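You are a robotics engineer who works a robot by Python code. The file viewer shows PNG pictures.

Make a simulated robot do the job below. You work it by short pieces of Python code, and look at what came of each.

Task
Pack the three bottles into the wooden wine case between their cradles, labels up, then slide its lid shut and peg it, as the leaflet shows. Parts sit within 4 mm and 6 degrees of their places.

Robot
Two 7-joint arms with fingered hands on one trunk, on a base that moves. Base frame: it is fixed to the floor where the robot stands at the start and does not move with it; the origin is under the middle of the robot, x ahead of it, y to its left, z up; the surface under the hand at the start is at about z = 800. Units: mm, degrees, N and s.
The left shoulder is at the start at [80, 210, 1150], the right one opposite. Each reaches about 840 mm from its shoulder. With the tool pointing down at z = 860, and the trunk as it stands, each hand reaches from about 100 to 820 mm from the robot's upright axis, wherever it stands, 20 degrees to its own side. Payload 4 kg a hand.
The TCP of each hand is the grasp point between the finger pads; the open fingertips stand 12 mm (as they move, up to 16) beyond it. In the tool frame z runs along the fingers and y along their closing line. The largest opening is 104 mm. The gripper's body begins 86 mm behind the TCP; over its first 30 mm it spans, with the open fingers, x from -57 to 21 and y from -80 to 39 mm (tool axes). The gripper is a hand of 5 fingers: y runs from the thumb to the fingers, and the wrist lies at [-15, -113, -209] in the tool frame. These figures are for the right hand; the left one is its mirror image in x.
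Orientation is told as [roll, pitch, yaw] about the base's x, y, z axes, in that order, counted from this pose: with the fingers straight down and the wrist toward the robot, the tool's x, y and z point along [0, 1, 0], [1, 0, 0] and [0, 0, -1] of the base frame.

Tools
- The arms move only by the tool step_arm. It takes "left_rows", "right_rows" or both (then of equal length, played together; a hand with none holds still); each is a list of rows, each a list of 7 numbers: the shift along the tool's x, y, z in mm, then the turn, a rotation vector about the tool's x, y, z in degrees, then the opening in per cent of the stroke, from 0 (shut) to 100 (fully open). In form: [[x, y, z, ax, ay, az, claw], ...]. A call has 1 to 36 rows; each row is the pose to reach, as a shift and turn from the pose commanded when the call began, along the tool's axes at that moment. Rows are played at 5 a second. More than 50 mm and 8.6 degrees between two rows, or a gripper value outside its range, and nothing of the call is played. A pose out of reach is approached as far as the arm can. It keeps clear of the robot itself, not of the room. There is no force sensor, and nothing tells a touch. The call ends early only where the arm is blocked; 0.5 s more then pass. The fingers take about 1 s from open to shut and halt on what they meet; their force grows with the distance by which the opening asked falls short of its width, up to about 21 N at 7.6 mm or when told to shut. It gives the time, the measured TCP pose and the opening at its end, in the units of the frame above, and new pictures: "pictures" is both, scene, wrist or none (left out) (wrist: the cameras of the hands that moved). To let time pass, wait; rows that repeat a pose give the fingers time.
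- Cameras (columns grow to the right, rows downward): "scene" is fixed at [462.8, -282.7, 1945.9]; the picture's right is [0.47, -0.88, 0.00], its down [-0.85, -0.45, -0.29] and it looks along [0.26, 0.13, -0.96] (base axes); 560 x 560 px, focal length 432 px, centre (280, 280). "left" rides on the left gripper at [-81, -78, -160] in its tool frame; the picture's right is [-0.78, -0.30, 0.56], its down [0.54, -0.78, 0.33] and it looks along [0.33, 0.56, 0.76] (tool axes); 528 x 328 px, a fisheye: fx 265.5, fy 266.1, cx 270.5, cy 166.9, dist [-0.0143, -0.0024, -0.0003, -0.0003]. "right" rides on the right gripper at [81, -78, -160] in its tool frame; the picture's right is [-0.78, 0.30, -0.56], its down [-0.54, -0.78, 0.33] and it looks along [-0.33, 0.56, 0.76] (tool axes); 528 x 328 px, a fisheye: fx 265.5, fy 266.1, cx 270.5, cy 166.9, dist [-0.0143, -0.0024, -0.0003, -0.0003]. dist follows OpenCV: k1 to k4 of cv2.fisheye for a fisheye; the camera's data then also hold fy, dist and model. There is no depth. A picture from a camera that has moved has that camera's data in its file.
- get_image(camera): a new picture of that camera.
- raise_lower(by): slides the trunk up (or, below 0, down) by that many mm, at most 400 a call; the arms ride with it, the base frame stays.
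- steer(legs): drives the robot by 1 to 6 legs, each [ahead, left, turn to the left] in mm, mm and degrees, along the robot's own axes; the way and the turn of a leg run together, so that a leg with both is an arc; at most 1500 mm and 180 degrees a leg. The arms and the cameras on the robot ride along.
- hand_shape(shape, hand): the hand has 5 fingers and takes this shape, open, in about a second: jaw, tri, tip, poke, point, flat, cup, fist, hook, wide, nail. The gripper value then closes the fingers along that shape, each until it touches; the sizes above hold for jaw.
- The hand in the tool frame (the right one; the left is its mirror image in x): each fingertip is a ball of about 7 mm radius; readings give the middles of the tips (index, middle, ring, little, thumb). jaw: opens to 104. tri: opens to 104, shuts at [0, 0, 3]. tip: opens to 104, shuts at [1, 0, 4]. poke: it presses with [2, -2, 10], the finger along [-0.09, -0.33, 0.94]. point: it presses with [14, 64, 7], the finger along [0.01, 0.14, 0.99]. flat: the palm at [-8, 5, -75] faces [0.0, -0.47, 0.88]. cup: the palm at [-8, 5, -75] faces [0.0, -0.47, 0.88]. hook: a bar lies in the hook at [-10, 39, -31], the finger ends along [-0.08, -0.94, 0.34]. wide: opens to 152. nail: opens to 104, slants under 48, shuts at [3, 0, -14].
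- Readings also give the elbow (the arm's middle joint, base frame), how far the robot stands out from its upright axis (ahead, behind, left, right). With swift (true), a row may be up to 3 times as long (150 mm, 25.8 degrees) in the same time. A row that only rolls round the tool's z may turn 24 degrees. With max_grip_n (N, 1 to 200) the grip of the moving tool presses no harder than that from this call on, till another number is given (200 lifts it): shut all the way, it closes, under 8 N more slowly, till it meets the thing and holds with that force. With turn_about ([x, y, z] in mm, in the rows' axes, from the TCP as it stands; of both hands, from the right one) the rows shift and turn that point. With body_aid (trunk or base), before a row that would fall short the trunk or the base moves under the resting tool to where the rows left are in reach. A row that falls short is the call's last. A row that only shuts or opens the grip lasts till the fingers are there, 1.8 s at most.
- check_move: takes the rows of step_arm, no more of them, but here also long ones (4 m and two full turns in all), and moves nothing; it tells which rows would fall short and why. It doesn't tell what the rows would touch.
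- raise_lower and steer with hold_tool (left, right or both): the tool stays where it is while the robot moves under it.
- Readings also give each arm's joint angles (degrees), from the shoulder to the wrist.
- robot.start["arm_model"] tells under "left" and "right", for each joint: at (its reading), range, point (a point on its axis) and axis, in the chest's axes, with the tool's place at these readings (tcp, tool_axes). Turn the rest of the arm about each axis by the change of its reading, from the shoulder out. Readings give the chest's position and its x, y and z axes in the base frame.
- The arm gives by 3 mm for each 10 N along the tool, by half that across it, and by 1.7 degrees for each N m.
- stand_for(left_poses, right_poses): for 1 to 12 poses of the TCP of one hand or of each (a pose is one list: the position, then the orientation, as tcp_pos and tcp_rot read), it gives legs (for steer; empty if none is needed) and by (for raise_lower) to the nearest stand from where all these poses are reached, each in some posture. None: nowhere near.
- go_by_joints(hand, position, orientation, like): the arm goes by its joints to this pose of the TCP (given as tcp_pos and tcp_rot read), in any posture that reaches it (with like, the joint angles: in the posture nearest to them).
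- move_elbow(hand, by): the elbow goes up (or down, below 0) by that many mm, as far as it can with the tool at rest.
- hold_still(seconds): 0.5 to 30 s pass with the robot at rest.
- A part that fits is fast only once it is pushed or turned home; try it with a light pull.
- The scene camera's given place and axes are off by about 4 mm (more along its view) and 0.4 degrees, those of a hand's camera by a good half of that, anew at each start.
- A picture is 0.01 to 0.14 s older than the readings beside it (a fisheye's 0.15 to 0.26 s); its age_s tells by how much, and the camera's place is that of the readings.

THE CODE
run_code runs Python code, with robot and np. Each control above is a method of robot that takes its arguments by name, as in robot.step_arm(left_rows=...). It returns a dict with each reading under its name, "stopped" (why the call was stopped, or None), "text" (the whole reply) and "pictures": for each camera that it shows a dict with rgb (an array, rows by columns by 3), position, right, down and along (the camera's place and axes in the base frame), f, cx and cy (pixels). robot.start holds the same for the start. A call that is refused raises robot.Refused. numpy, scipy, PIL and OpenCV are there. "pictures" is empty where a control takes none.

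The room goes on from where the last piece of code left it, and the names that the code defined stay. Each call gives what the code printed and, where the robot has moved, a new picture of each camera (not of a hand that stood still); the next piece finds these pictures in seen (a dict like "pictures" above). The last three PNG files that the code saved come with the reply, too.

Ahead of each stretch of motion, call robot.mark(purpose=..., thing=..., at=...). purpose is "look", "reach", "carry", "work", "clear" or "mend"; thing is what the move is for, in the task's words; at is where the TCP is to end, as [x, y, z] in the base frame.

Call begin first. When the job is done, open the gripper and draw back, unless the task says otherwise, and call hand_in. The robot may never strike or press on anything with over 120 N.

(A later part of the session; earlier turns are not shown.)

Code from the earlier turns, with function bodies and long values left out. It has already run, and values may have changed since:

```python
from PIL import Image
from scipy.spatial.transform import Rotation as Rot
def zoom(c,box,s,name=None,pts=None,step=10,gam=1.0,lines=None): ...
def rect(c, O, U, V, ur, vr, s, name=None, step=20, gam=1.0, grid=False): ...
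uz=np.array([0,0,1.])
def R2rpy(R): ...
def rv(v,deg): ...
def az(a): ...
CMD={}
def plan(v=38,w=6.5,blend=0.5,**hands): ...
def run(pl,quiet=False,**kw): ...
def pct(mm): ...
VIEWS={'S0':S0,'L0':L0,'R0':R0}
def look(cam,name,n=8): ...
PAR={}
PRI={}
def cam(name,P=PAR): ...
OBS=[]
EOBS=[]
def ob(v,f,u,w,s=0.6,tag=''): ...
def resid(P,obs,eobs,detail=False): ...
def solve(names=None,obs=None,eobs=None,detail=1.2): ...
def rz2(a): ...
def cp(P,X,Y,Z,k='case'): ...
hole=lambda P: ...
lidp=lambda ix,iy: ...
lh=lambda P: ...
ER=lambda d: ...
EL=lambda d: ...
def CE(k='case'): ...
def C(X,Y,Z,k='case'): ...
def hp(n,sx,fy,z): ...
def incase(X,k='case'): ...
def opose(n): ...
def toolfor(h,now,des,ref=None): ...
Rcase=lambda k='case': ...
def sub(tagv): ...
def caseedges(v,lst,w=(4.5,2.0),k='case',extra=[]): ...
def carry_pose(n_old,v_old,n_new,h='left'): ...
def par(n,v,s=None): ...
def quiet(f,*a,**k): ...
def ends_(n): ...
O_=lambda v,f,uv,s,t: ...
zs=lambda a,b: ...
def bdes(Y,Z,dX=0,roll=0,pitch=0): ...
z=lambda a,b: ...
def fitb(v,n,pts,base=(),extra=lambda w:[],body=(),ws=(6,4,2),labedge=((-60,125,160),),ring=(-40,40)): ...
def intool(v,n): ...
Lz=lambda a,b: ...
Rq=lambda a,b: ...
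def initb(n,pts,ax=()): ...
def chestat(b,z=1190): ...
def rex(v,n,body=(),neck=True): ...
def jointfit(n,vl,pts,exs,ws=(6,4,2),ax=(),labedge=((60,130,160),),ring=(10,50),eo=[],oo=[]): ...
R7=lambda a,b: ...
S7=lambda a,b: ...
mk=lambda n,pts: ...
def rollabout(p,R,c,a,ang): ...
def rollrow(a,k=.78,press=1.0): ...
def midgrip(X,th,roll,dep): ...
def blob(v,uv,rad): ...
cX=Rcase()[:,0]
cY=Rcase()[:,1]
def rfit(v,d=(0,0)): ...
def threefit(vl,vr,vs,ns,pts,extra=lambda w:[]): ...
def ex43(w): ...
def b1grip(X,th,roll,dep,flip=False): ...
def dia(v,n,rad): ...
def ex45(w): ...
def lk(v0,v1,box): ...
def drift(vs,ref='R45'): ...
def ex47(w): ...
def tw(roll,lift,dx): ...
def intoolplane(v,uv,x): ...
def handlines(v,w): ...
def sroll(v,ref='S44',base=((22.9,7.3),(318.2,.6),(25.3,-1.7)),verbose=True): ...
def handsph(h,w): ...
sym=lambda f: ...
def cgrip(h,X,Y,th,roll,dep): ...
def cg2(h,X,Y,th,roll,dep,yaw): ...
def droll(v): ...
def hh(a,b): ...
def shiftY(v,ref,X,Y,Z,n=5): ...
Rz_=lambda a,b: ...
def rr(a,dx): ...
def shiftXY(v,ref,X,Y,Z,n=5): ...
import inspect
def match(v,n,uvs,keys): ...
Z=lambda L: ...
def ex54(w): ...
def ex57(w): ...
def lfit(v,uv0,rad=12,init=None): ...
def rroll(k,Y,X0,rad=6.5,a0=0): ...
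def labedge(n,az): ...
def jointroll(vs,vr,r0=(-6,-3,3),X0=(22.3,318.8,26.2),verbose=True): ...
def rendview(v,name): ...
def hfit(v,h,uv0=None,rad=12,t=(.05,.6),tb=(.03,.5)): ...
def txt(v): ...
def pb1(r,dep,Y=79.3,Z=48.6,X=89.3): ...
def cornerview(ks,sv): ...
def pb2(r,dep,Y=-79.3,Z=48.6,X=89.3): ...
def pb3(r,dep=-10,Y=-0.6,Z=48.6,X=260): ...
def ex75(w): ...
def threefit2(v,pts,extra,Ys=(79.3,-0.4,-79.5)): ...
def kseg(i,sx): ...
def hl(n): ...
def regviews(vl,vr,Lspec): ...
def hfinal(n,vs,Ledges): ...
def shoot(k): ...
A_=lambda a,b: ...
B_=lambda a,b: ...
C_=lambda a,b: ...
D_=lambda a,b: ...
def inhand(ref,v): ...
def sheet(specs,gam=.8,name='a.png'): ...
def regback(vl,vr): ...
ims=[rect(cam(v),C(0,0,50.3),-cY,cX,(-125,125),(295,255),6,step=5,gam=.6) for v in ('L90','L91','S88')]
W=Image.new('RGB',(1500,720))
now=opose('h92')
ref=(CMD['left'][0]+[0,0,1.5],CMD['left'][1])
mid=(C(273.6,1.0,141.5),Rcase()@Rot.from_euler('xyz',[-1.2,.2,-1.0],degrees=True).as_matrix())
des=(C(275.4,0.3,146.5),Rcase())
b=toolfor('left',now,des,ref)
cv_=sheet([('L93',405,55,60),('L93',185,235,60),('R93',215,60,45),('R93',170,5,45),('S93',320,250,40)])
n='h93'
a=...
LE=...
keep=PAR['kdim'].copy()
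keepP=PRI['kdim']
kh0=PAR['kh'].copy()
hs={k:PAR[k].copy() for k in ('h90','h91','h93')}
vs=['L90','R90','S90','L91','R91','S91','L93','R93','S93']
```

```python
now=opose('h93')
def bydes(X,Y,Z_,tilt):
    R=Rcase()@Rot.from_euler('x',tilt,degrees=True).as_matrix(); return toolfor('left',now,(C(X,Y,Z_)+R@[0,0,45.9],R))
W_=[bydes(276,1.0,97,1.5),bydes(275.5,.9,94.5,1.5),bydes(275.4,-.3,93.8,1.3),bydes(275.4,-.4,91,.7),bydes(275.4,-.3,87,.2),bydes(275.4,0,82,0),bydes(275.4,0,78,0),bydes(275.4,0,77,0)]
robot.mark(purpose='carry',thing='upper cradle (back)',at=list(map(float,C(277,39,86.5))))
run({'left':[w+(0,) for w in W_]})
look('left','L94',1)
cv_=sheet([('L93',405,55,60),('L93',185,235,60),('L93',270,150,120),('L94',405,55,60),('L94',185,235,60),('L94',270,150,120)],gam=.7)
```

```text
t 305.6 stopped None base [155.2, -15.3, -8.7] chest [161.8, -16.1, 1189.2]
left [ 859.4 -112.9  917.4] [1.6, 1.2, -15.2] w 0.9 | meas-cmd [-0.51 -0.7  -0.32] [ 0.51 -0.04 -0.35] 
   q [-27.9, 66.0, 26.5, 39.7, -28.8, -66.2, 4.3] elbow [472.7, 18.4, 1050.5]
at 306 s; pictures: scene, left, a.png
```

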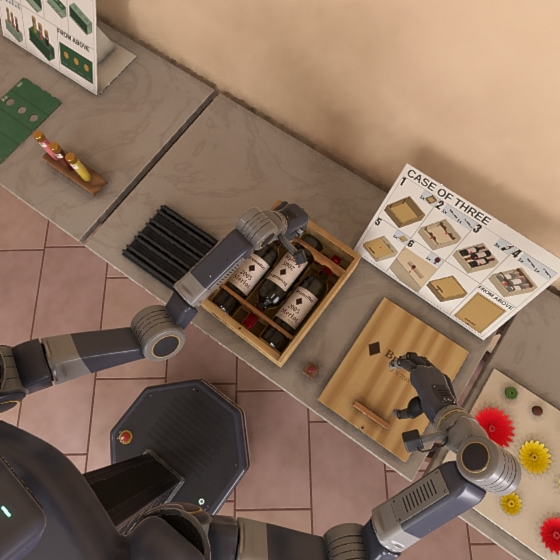

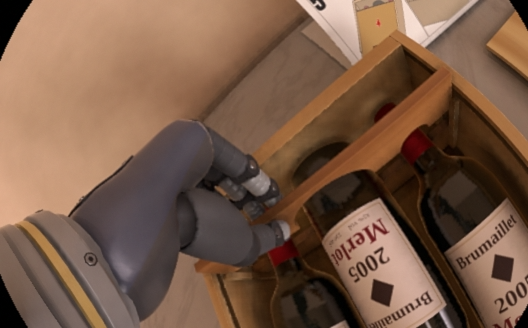

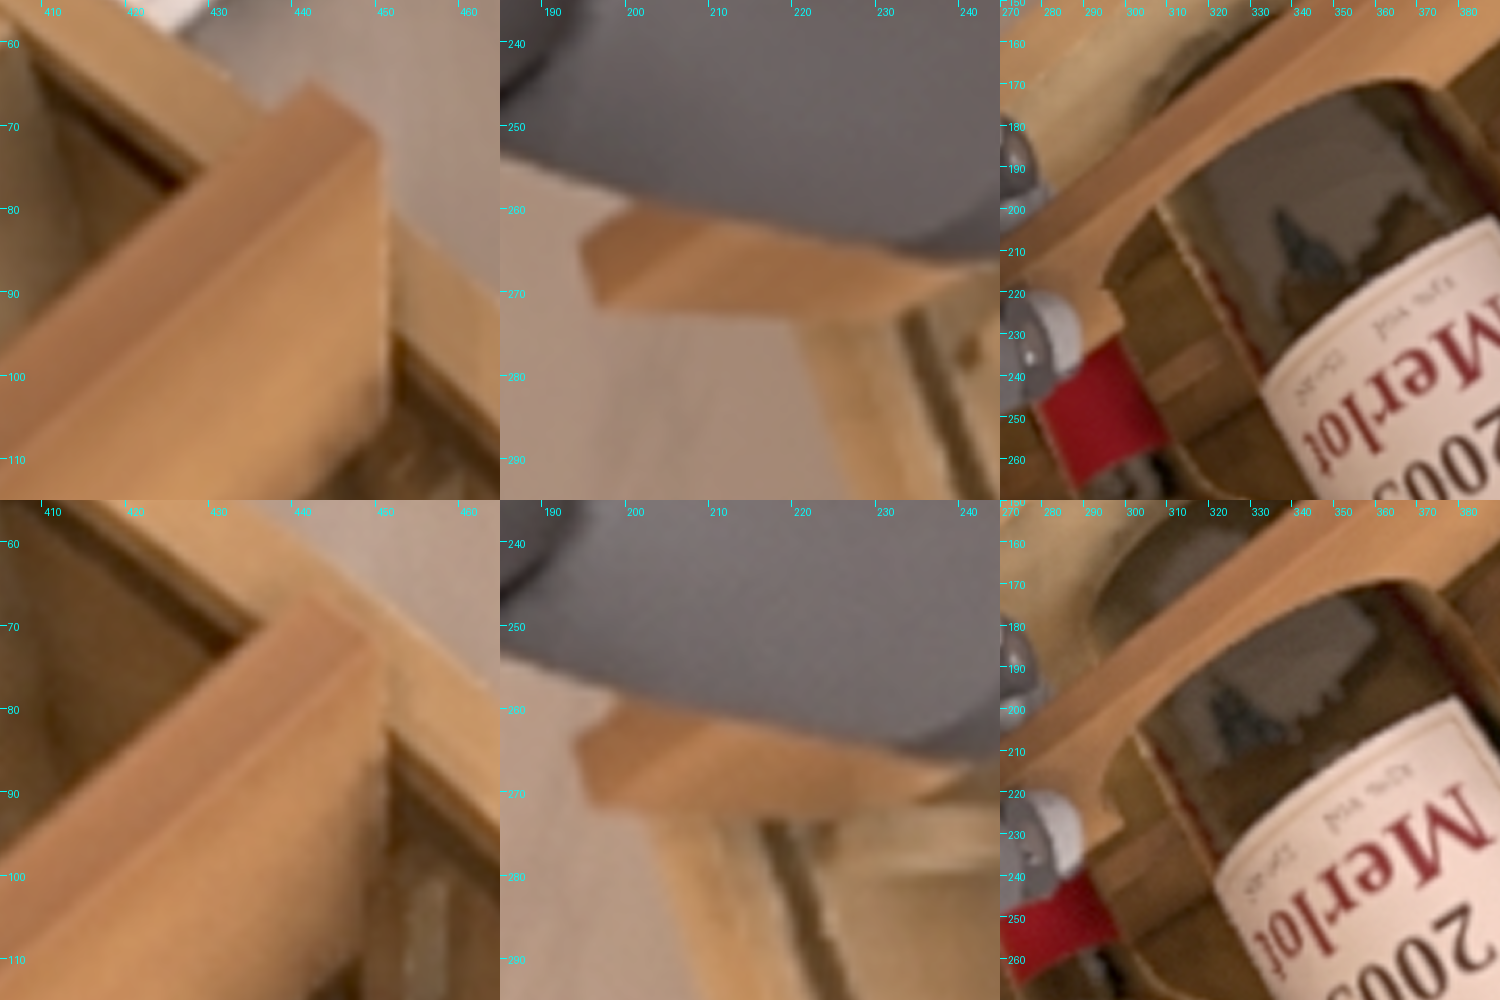

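```python
p,R,_=CMD['left']; R=rv(cX,-.4)@R
rows=[(p+[0,0,-z],R,0) for z in (2,8,15,21,25.5,27.3,27.5)]
p2=p+[0,0,-27.5]
run({'left':rows},quiet=True)
robot.mark(purpose='clear',thing='upper cradle (back)',at=list(map(float,p2+[0,0,50])))
run({'left':[(p2,R,pct(22))]+[(p2+[0,0,z],R,pct(22)) for z in (3,14,30,45,50)]})
shoot(95); droll('S95'); regback('L95','R95')
par('h95',np.r_[C(275.3,0,94.5),0,0,PAR['case'][2]],[3,3,5,2,2,2])
zoom(cam('L95'),(160,20,500,328),3.6,'a.png',step=20,gam=.8,lines=hl('h95')[:2])
zoom(cam('R95'),(60,0,290,160),5.5,'b.png',step=20,gam=.8);
```

```text
t 310.0 stopped None base [155.2, -15.3, -8.7] chest [161.9, -16.1, 1189.2]
left [ 859.6 -112.5  940.3] [0.9, 1.2, -15.2] w 21.3 | meas-cmd [-0.31 -0.3   0.08] [ 0.23  0.08 -0.33] 
   q [-27.6, 67.7, 25.9, 40.7, -27.9, -69.0, 3.7] elbow [482.0, 13.3, 1058.9]
S95 | X 23.1 roll -10.3 (36/152) | X 319.0 roll   8.6 (30/154) | X 26.2 roll   9.1 (33/151)
L95 [-0.69  0.32 -1.65 -0.01  0.   -0.02]
R95 [-1.08  0.12  0.47 -0.02 -0.06  0.26]
at 310 s; pictures: scene, left, a.png, b.png
```

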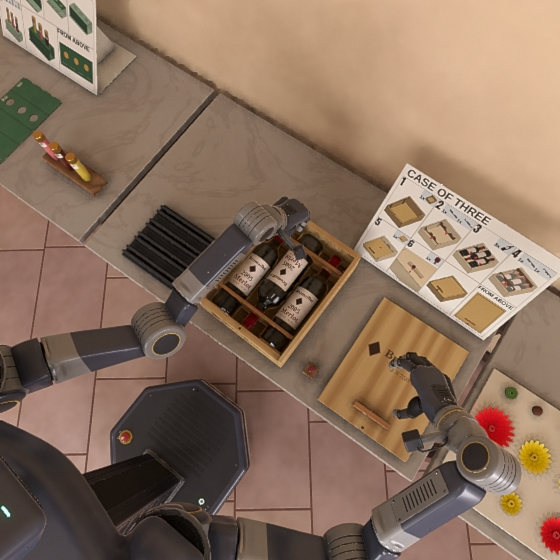

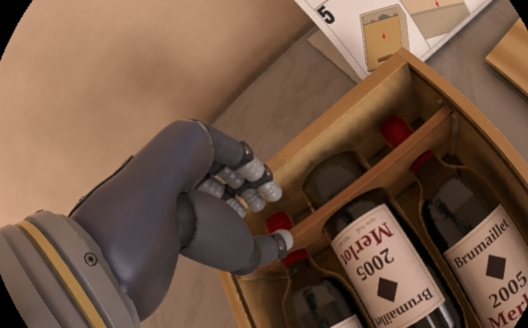

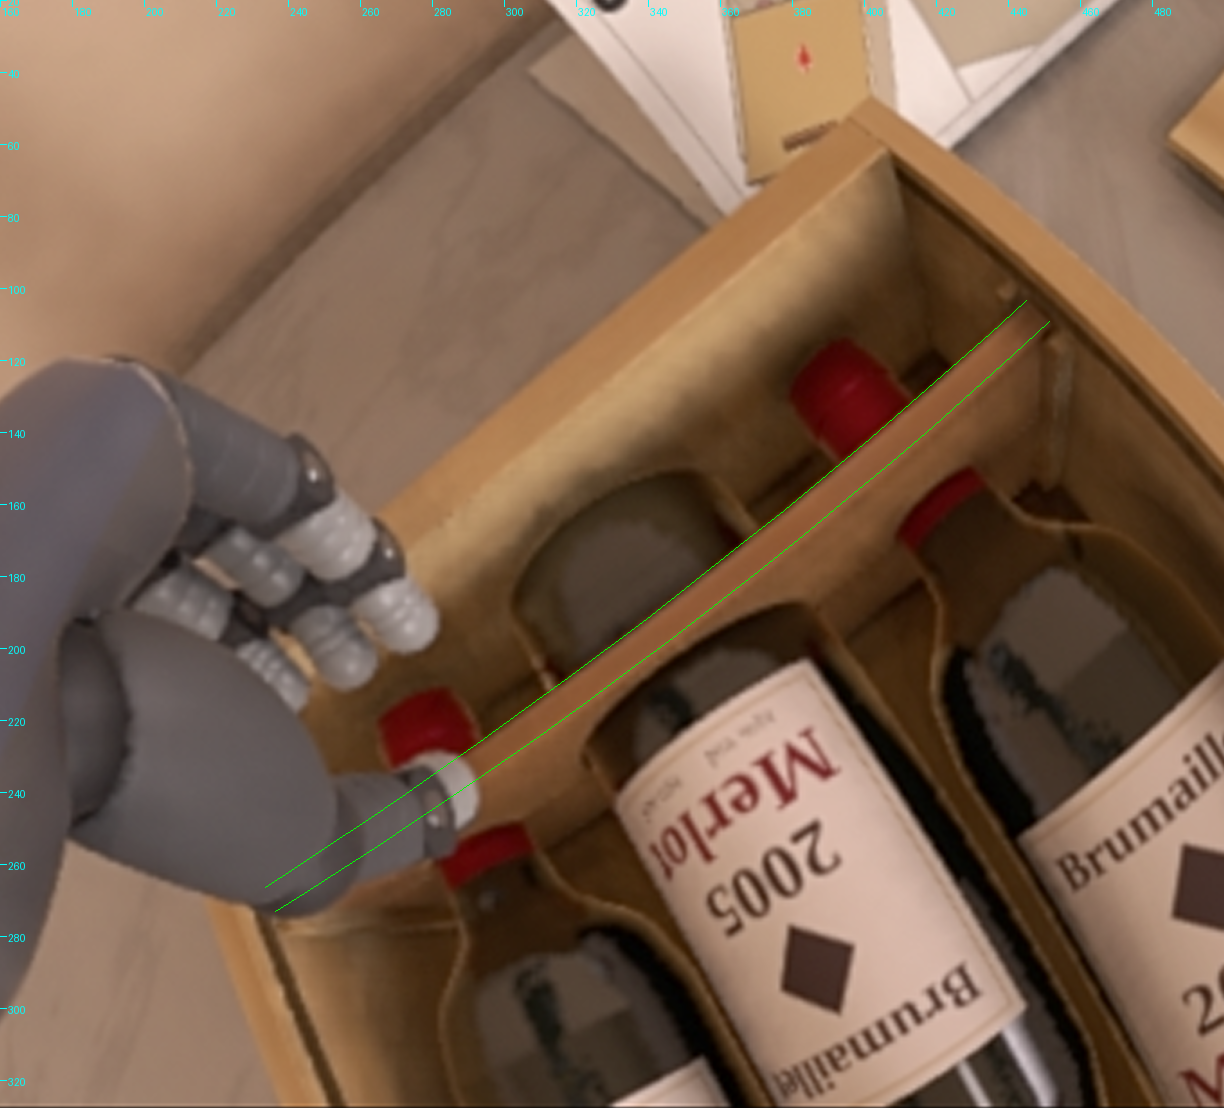

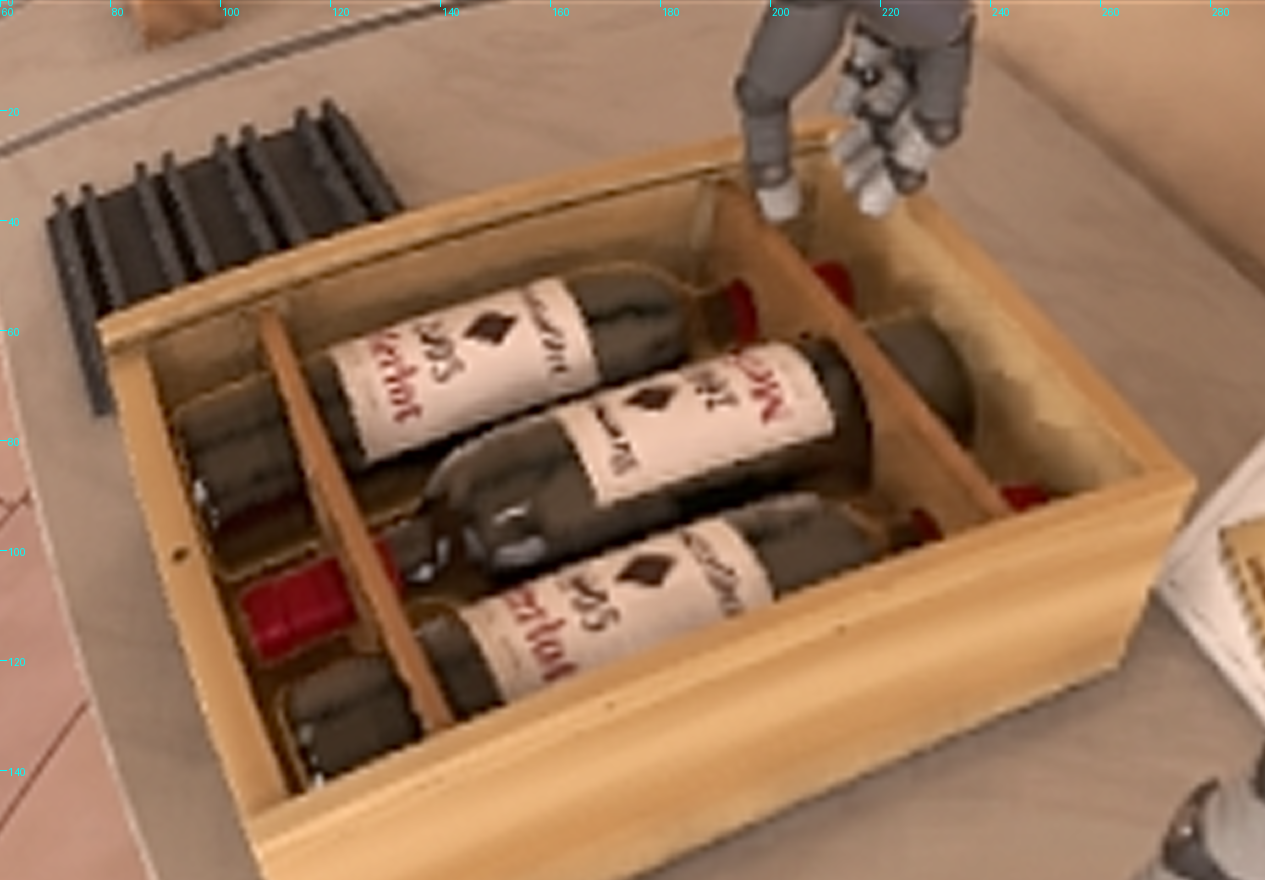

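```python
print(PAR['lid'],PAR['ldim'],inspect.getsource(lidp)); print(PAR['peg'])
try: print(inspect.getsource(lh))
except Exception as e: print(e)
cv_=sheet([('L74',290,45,90),('L64',290,40,100),('R95',135,215,110),('L87',420,0,108),('R80',90,260,68),('S95',310,360,110)],gam=.8)
zoom(cam('R95'),(120,150,400,328),4.5,'b.png',step=20);
```

```text
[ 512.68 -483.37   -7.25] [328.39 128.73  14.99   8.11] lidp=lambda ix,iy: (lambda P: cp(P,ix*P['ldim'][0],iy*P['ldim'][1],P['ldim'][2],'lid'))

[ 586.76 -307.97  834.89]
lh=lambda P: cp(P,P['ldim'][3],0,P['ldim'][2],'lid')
at 310 s; pictures: a.png, b.png
```

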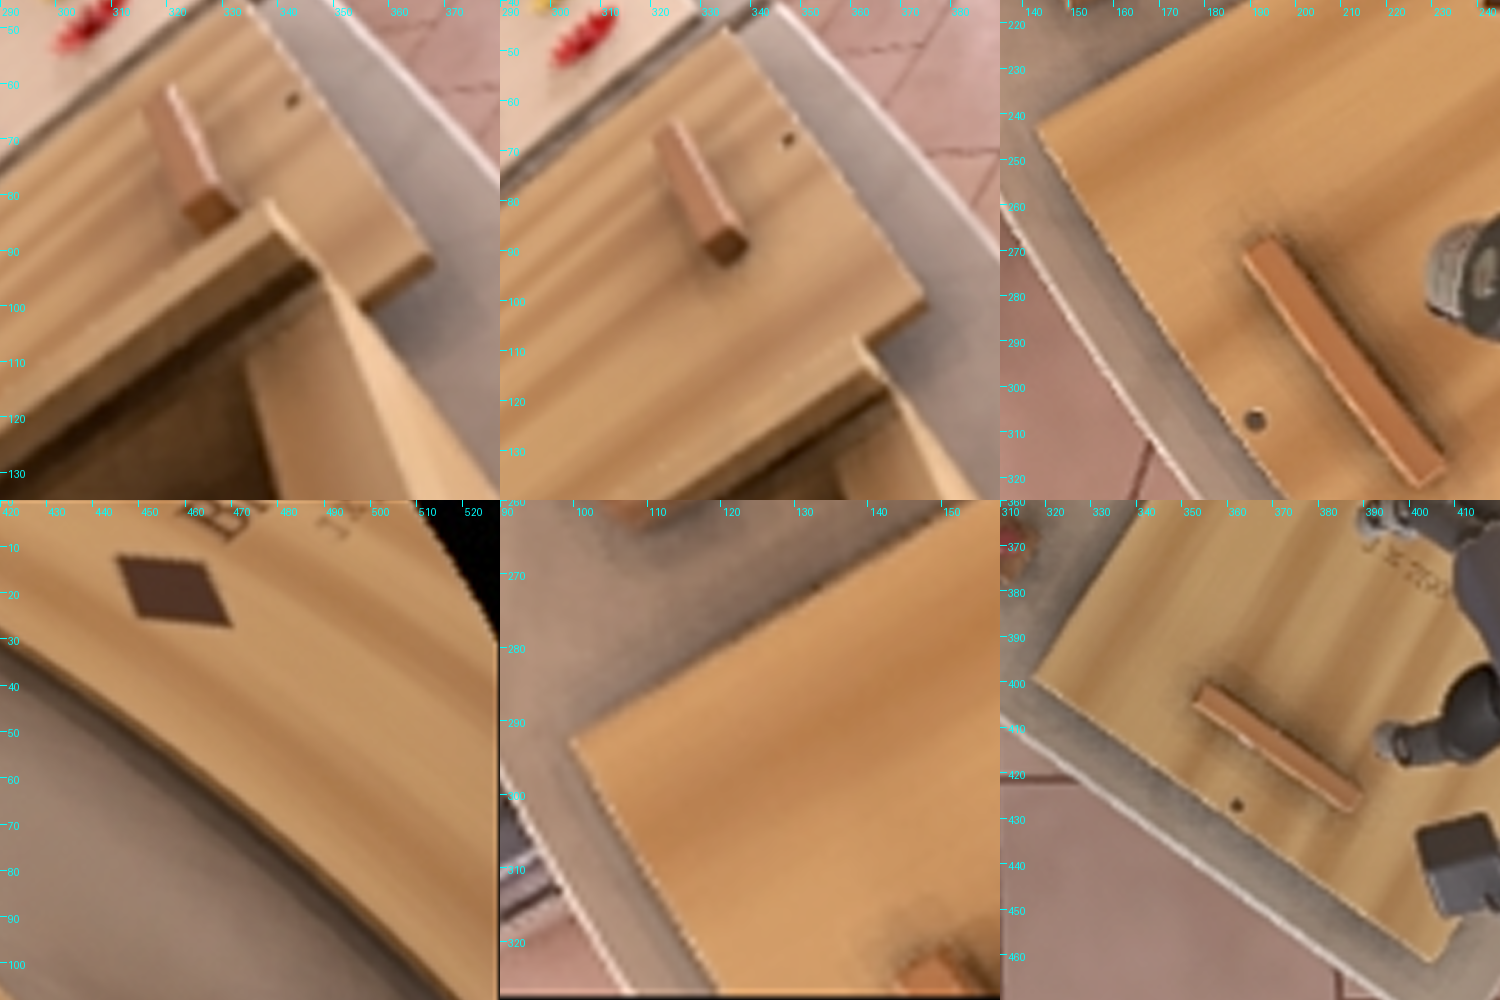

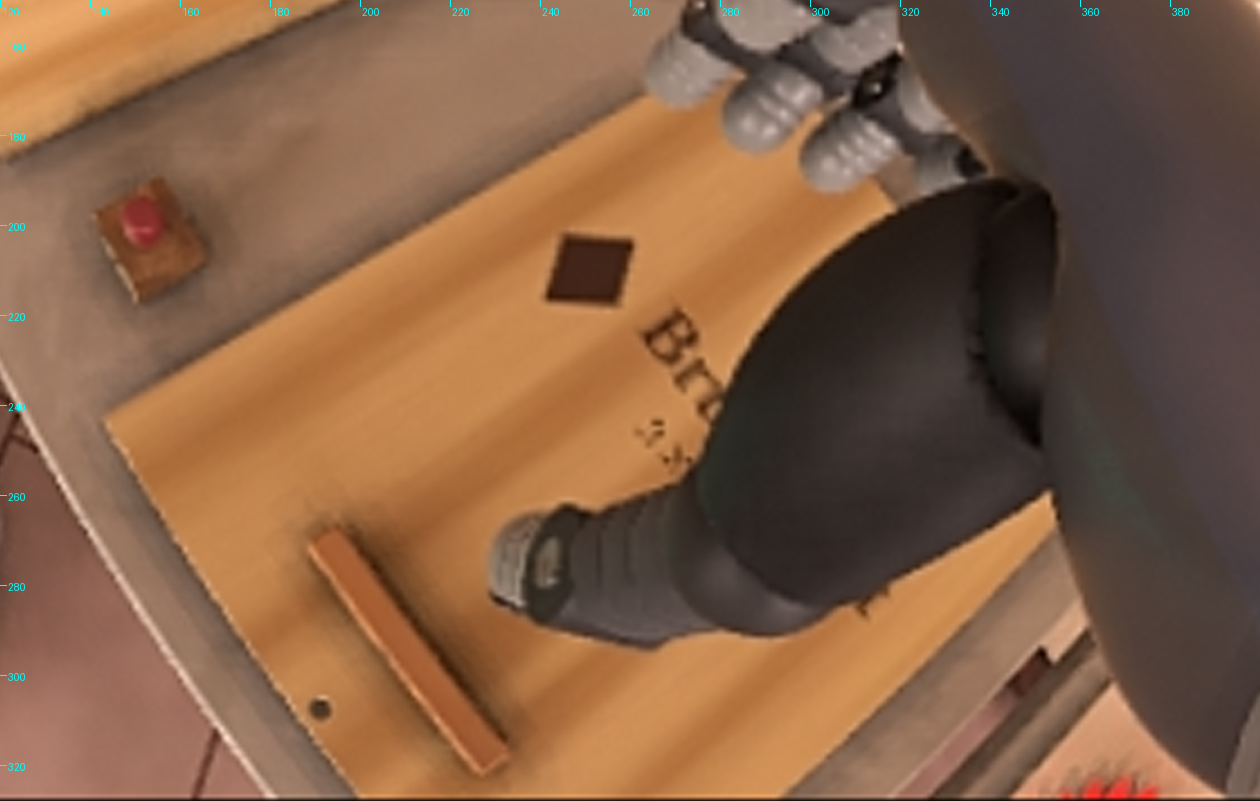

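```python
lX,lY=rz2(PAR['lid'][2])[:,0],rz2(PAR['lid'][2])[:,1]
Lp=lambda X,Y,Z: cp(PAR,X,Y,Z,'lid')
for v in ('L64','L74','L60','L49','L87','L84','L95','L15'):
    c=cam(v); print(v,np.array([ (c['position']-Lp(0,0,0))@a for a in (lX,lY,uz)]))
ims=[rect(cam(v),Lp(0,128.7,0),lX,uz,(-20,350),(30,-12),4,step=10,gam=.6) for v in ('L64','L74','L87','L84','L95','L15')]
W=Image.new('RGB',(1480,170*6))
for i,im in enumerate(ims): W.paste(im,(0,170*i))
W.save('a.png')
zoom(cam('L64'),(230,30,400,180),7,'b.png',gam=.7);
```

```text
L64 [ -1.57 444.89 245.39]
L74 [ -4.48 441.92 191.03]
L60 [ -3.03 446.85 174.18]
L49 [ -2.94 434.72 168.23]
L87 [  2.95 307.23 287.56]
L84 [  2.77 308.67 304.04]
L95 [211.13 339.42 295.28]
L15 [210.24 340.77 334.5 ]
at 310 s; pictures: a.png, b.png
```

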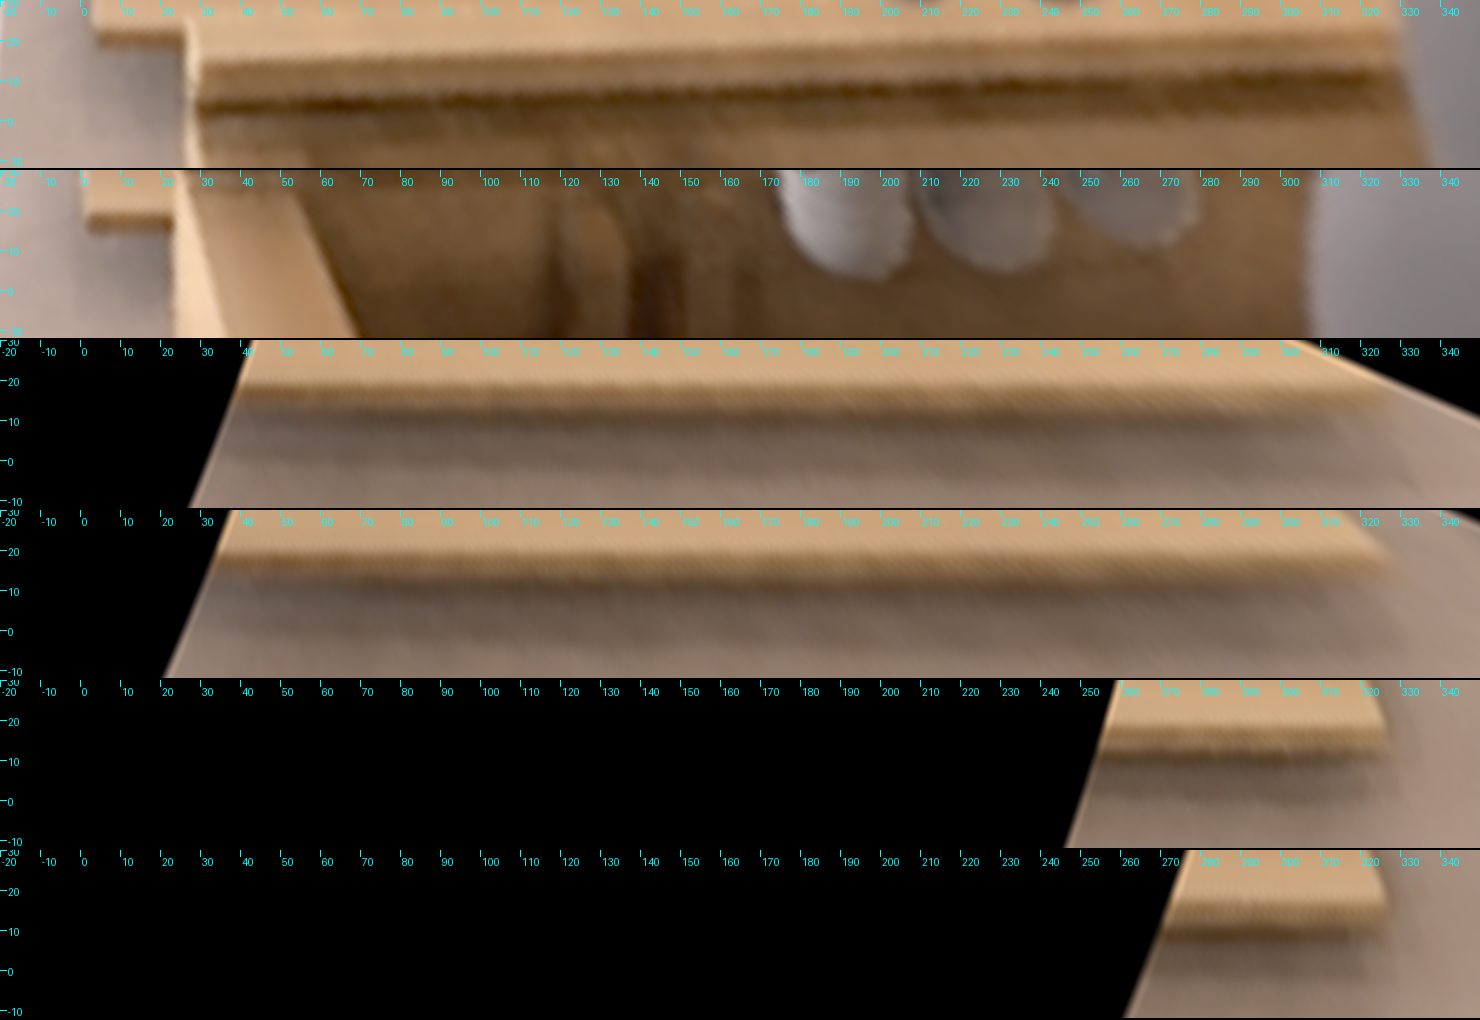

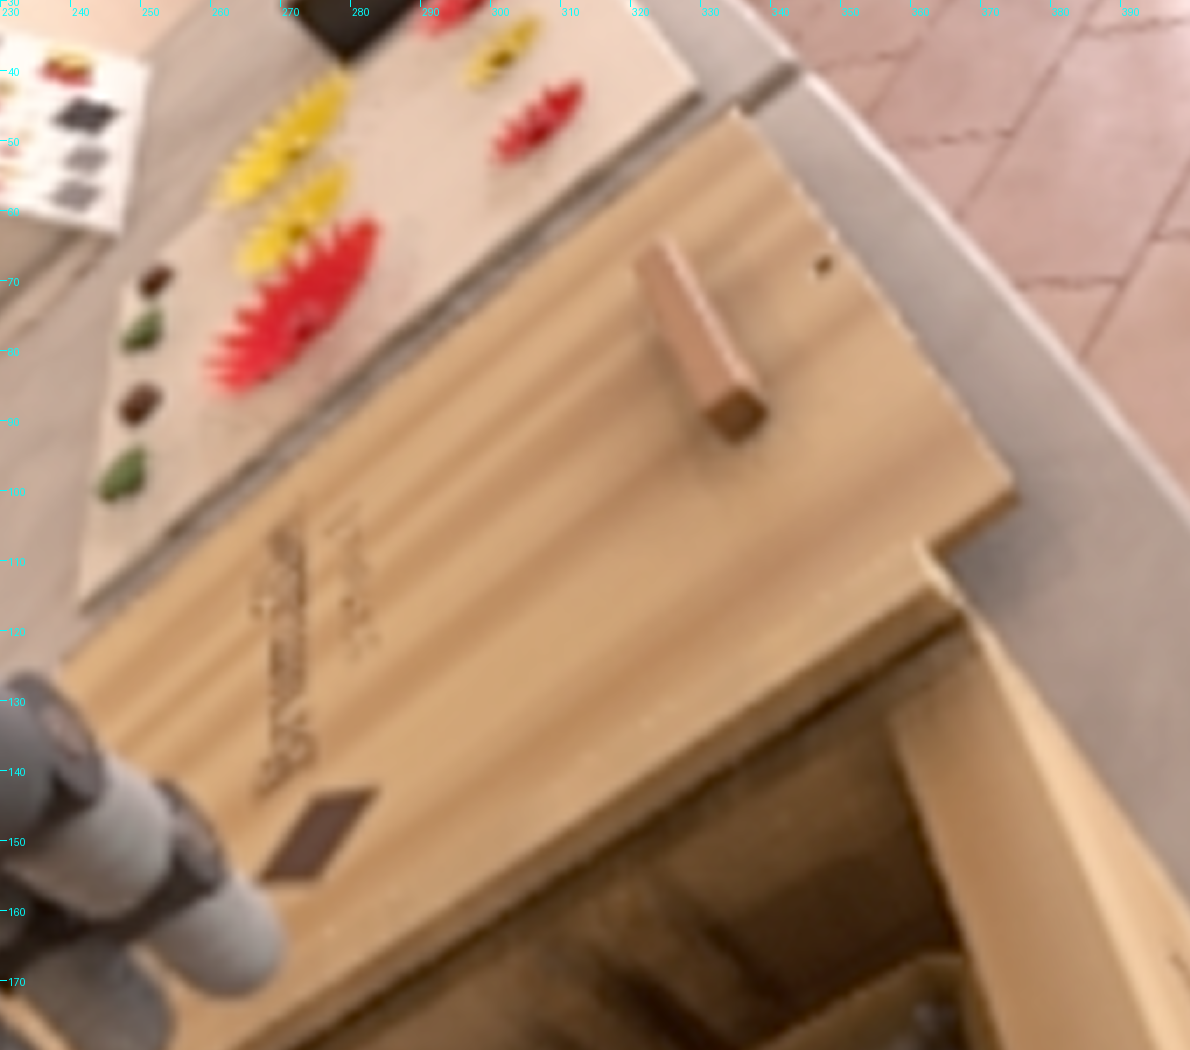

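```python
par('v_L64',np.zeros(6)); OBS[:]=[o for o in OBS if o[0]!='L64']
uv=blob('L64',blob('L64',(410,258),9),8); ob('L64',hole,*uv,.5,'hole'); quiet(solve,['v_L64'],*sub(['L64']))
quiet(caseedges,'L64',[('inF',.4,.95,'lum'),('inR',.1,.6,'lum')],w=(3,1.5)); print(PAR['v_L64'])
cq=sheet([('L95',465,35,50),('R80',235,180,50),('R80',320,275,50),('S80',370,280,40),('S95',450,335,40),('L64',300,40,90)],gam=.8)
print([(o[0],o[4]) for o in OBS if 'lid' in o[4] or o[4] in('lh',)],[(o[0],o[5]) for o in EOBS if 'lid' in o[5]])
```

```text
[-3.41  0.33 -3.07  0.13  0.02  0.11]
[('R1', 'lidFL'), ('R1', 'lidBL'), ('R1', 'lidBR'), ('S1', 'lidFL'), ('S1', 'lidBL'), ('S1', 'lidBR'), ('R1', 'lidhole'), ('S1', 'lidhole'), ('R0', 'lidhole'), ('L3', 'lidBL'), ('L15', 'lidBL'), ('R25', 'lidhole')] []
at 310 s; pictures: a.png
```

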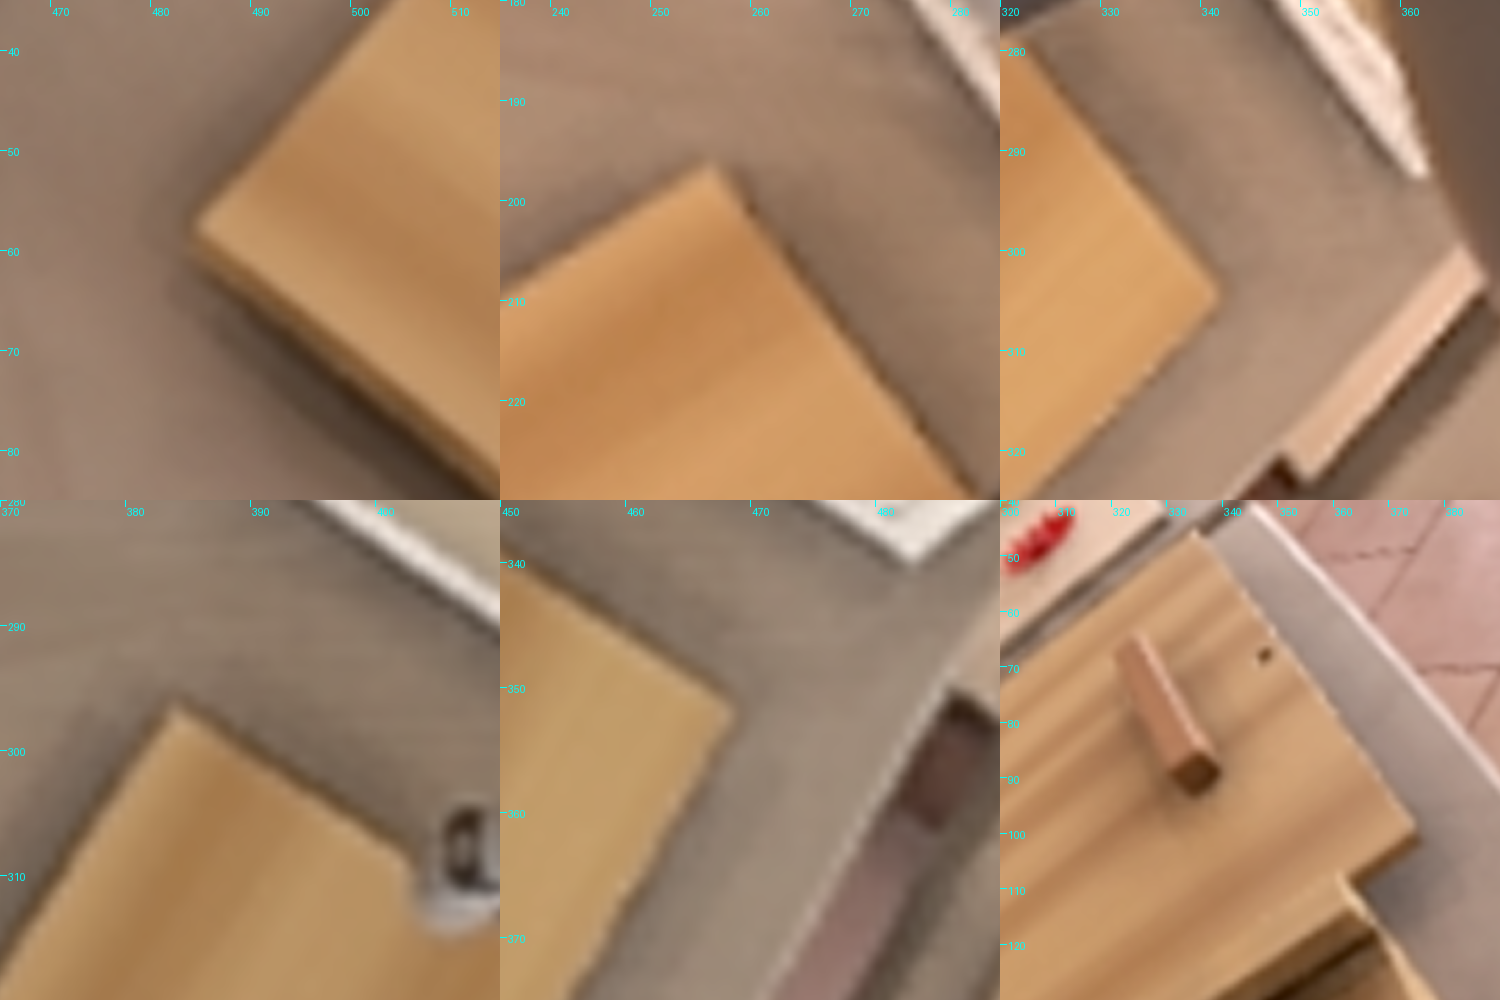

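```python
par('hdim',[40,52,50,14,5],[20,20,20,10,5])  # handle x0,x1,half length,height ; lid thickness
PRI['ldim']=(PAR['ldim'].copy(),np.array([10,10,10,5.])); PRI['lid']=(PAR['lid'].copy(),np.array([10,10,3.]))
hd=lambda fb,side,top:(lambda P:cp(P,P['hdim'][fb],side*P['hdim'][2],P['ldim'][2]+top*P['hdim'][3],'lid'))
lb=lambda ix,iy:(lambda P:cp(P,ix*P['ldim'][0],iy*P['ldim'][1],P['ldim'][2]-P['hdim'][4],'lid'))
a74=lambda a,b:(290+a/5.556,45+b/5.556); a64=lambda a,b:(230+a/7,30+b/7); a95=lambda a,b:(120+a/4.5,150+b/4.5); s95=lambda a,b:(310+(a-1000)/4.545,360+(b-500)/4.545)
LO=[]
def add(v,f,uv,s=.6,t=''): LO.append(O_(v,f,uv,s,t))
for f,uv in ((lidp(0,1),(431,252)),(lb(0,1),(438,268)),(lh,(292,101)),(hd(0,1,1),(213,187)),(hd(1,1,1),(181,208)),(hd(0,1,0),(238,213)),(hd(1,1,0),(204,236)),(hd(0,-1,1),(172,85)),(hd(1,-1,1),(142,106))): add('L74',f,a74(*uv))
for f,uv in ((lidp(0,1),(1015,478)),(lb(0,1),(1020,495)),(lidp(0,-1),(738,106)),(lh,(823,265)),(hd(0,1,1),(742,385)),(hd(1,1,1),(702,413)),(hd(0,1,0),(768,415)),(hd(1,1,0),(733,445)),(hd(0,-1,1),(663,235)),(hd(1,-1,1),(632,260))): add('L64',f,a64(*uv))
for f,uv in ((lidp(0,1),(103,418)),(lh,(320,709)),(hd(0,1,1),(307,545)),(hd(1,1,1),(332,527)),(hd(0,-1,1),(484,773)),(hd(1,-1,1),(508,752))): add('R95',f,a95(*uv))
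for f,uv in ((lidp(0,1),(1032,678)),(lidp(0,-1),(1432,963)),(lh,(1237,805)),(hd(0,1,1),(1193,705)),(hd(1,1,1),(1208,682)),(hd(0,-1,1),(1349,811)),(hd(1,-1,1),(1364,790))): add('S95',f,s95(*uv),.4)
add('L95',lidp(1,1),cq[0](192,226)); add('L95',lb(1,1),cq[0](186,250),1); add('R80',lidp(1,1),cq[1](715,160)); add('R80',lidp(1,-1),cq[2](1224,295)); add('S80',lidp(1,1),cq[3](176,700),.4); add('S95',lidp(1,-1),cq[4](741,712),.4)
vs=['L74','L64','R95','L95','R80']; o,e=sub(vs)
o=[x for x in o if x[4]=='hole']; e=[x for x in e if x[5] in CE()]
SD=solve(['lid','ldim','hdim']+['v_'+v for v in vs],LO+o,e,detail=False); resid(PAR,LO,[],1.0)
for k in ('lid','ldim','hdim'): print(k,PAR[k],SD[k])
```

```text
rms 0.6872450712875989
R95  [ 1.3  -0.49]
lid [ 513.37 -482.67   -7.24] [0.43 0.38 0.09]
ldim [325.62 128.49  20.16   8.12] [0.74 0.38 0.72 0.64]
hdim [39.3  51.51 48.9  12.45  5.01] [0.51 0.51 0.33 0.56 0.81]
at 310 s; pictures: none, as the robot has not moved
```

```python
ims=[]
for v,Y in (('R66',123.25),('R67',123.25),('R79',123.25),('L73',-123.25),('L61',-123.25),('L49',-123.25)):
    ims.append(rect(cam(v),C(0,Y,0),cX,uz,(-10,50),(112,85),8.2,step=5,gam=.7))
W=Image.new('RGB',(1480,450+500))
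for i,im in enumerate(ims): W.paste(im,(493*(i%3),225*(i//3)))
for i,(v,x0,y0) in enumerate((('R79',195,55),('L61',315,55),('L84',452,180))): W.paste(zoom(cam(v),(x0,y0,x0+40,y0+40),12.3,gam=.8),(493*i,452))
W.save('a.png')
ims=[rect(cam(v),C(0,0,0),-cY,uz,ur,(112,85),12,step=5,gam=.8) for v,ur in (('L84',(105,140)),('L87',(105,140)),('L85',(105,140)),('L84',(-140,-105)),('L87',(-140,-105)),('R87',(-140,-105)))]
W=Image.new('RGB',(1260,650))
for i,im in enumerate(ims): W.paste(im,(420*(i%3),325*(i//3)))
W.save('b.png')
for v in ('L84','L87','R87','R66','R79','L73','L61'): print(v,incase(cam(v)['position']))
```

```text
L84 [-11.69 -76.1  304.04]
L87 [-11.46 -77.53 287.56]
R87 [   7.88 -376.96  451.48]
R66 [-20.78 -59.02 180.24]
R79 [-16.7  -45.14 167.87]
L73 [-21.37  66.24 173.15]
L61 [-19.11  57.16 153.11]
at 310 s; pictures: a.png, b.png
```

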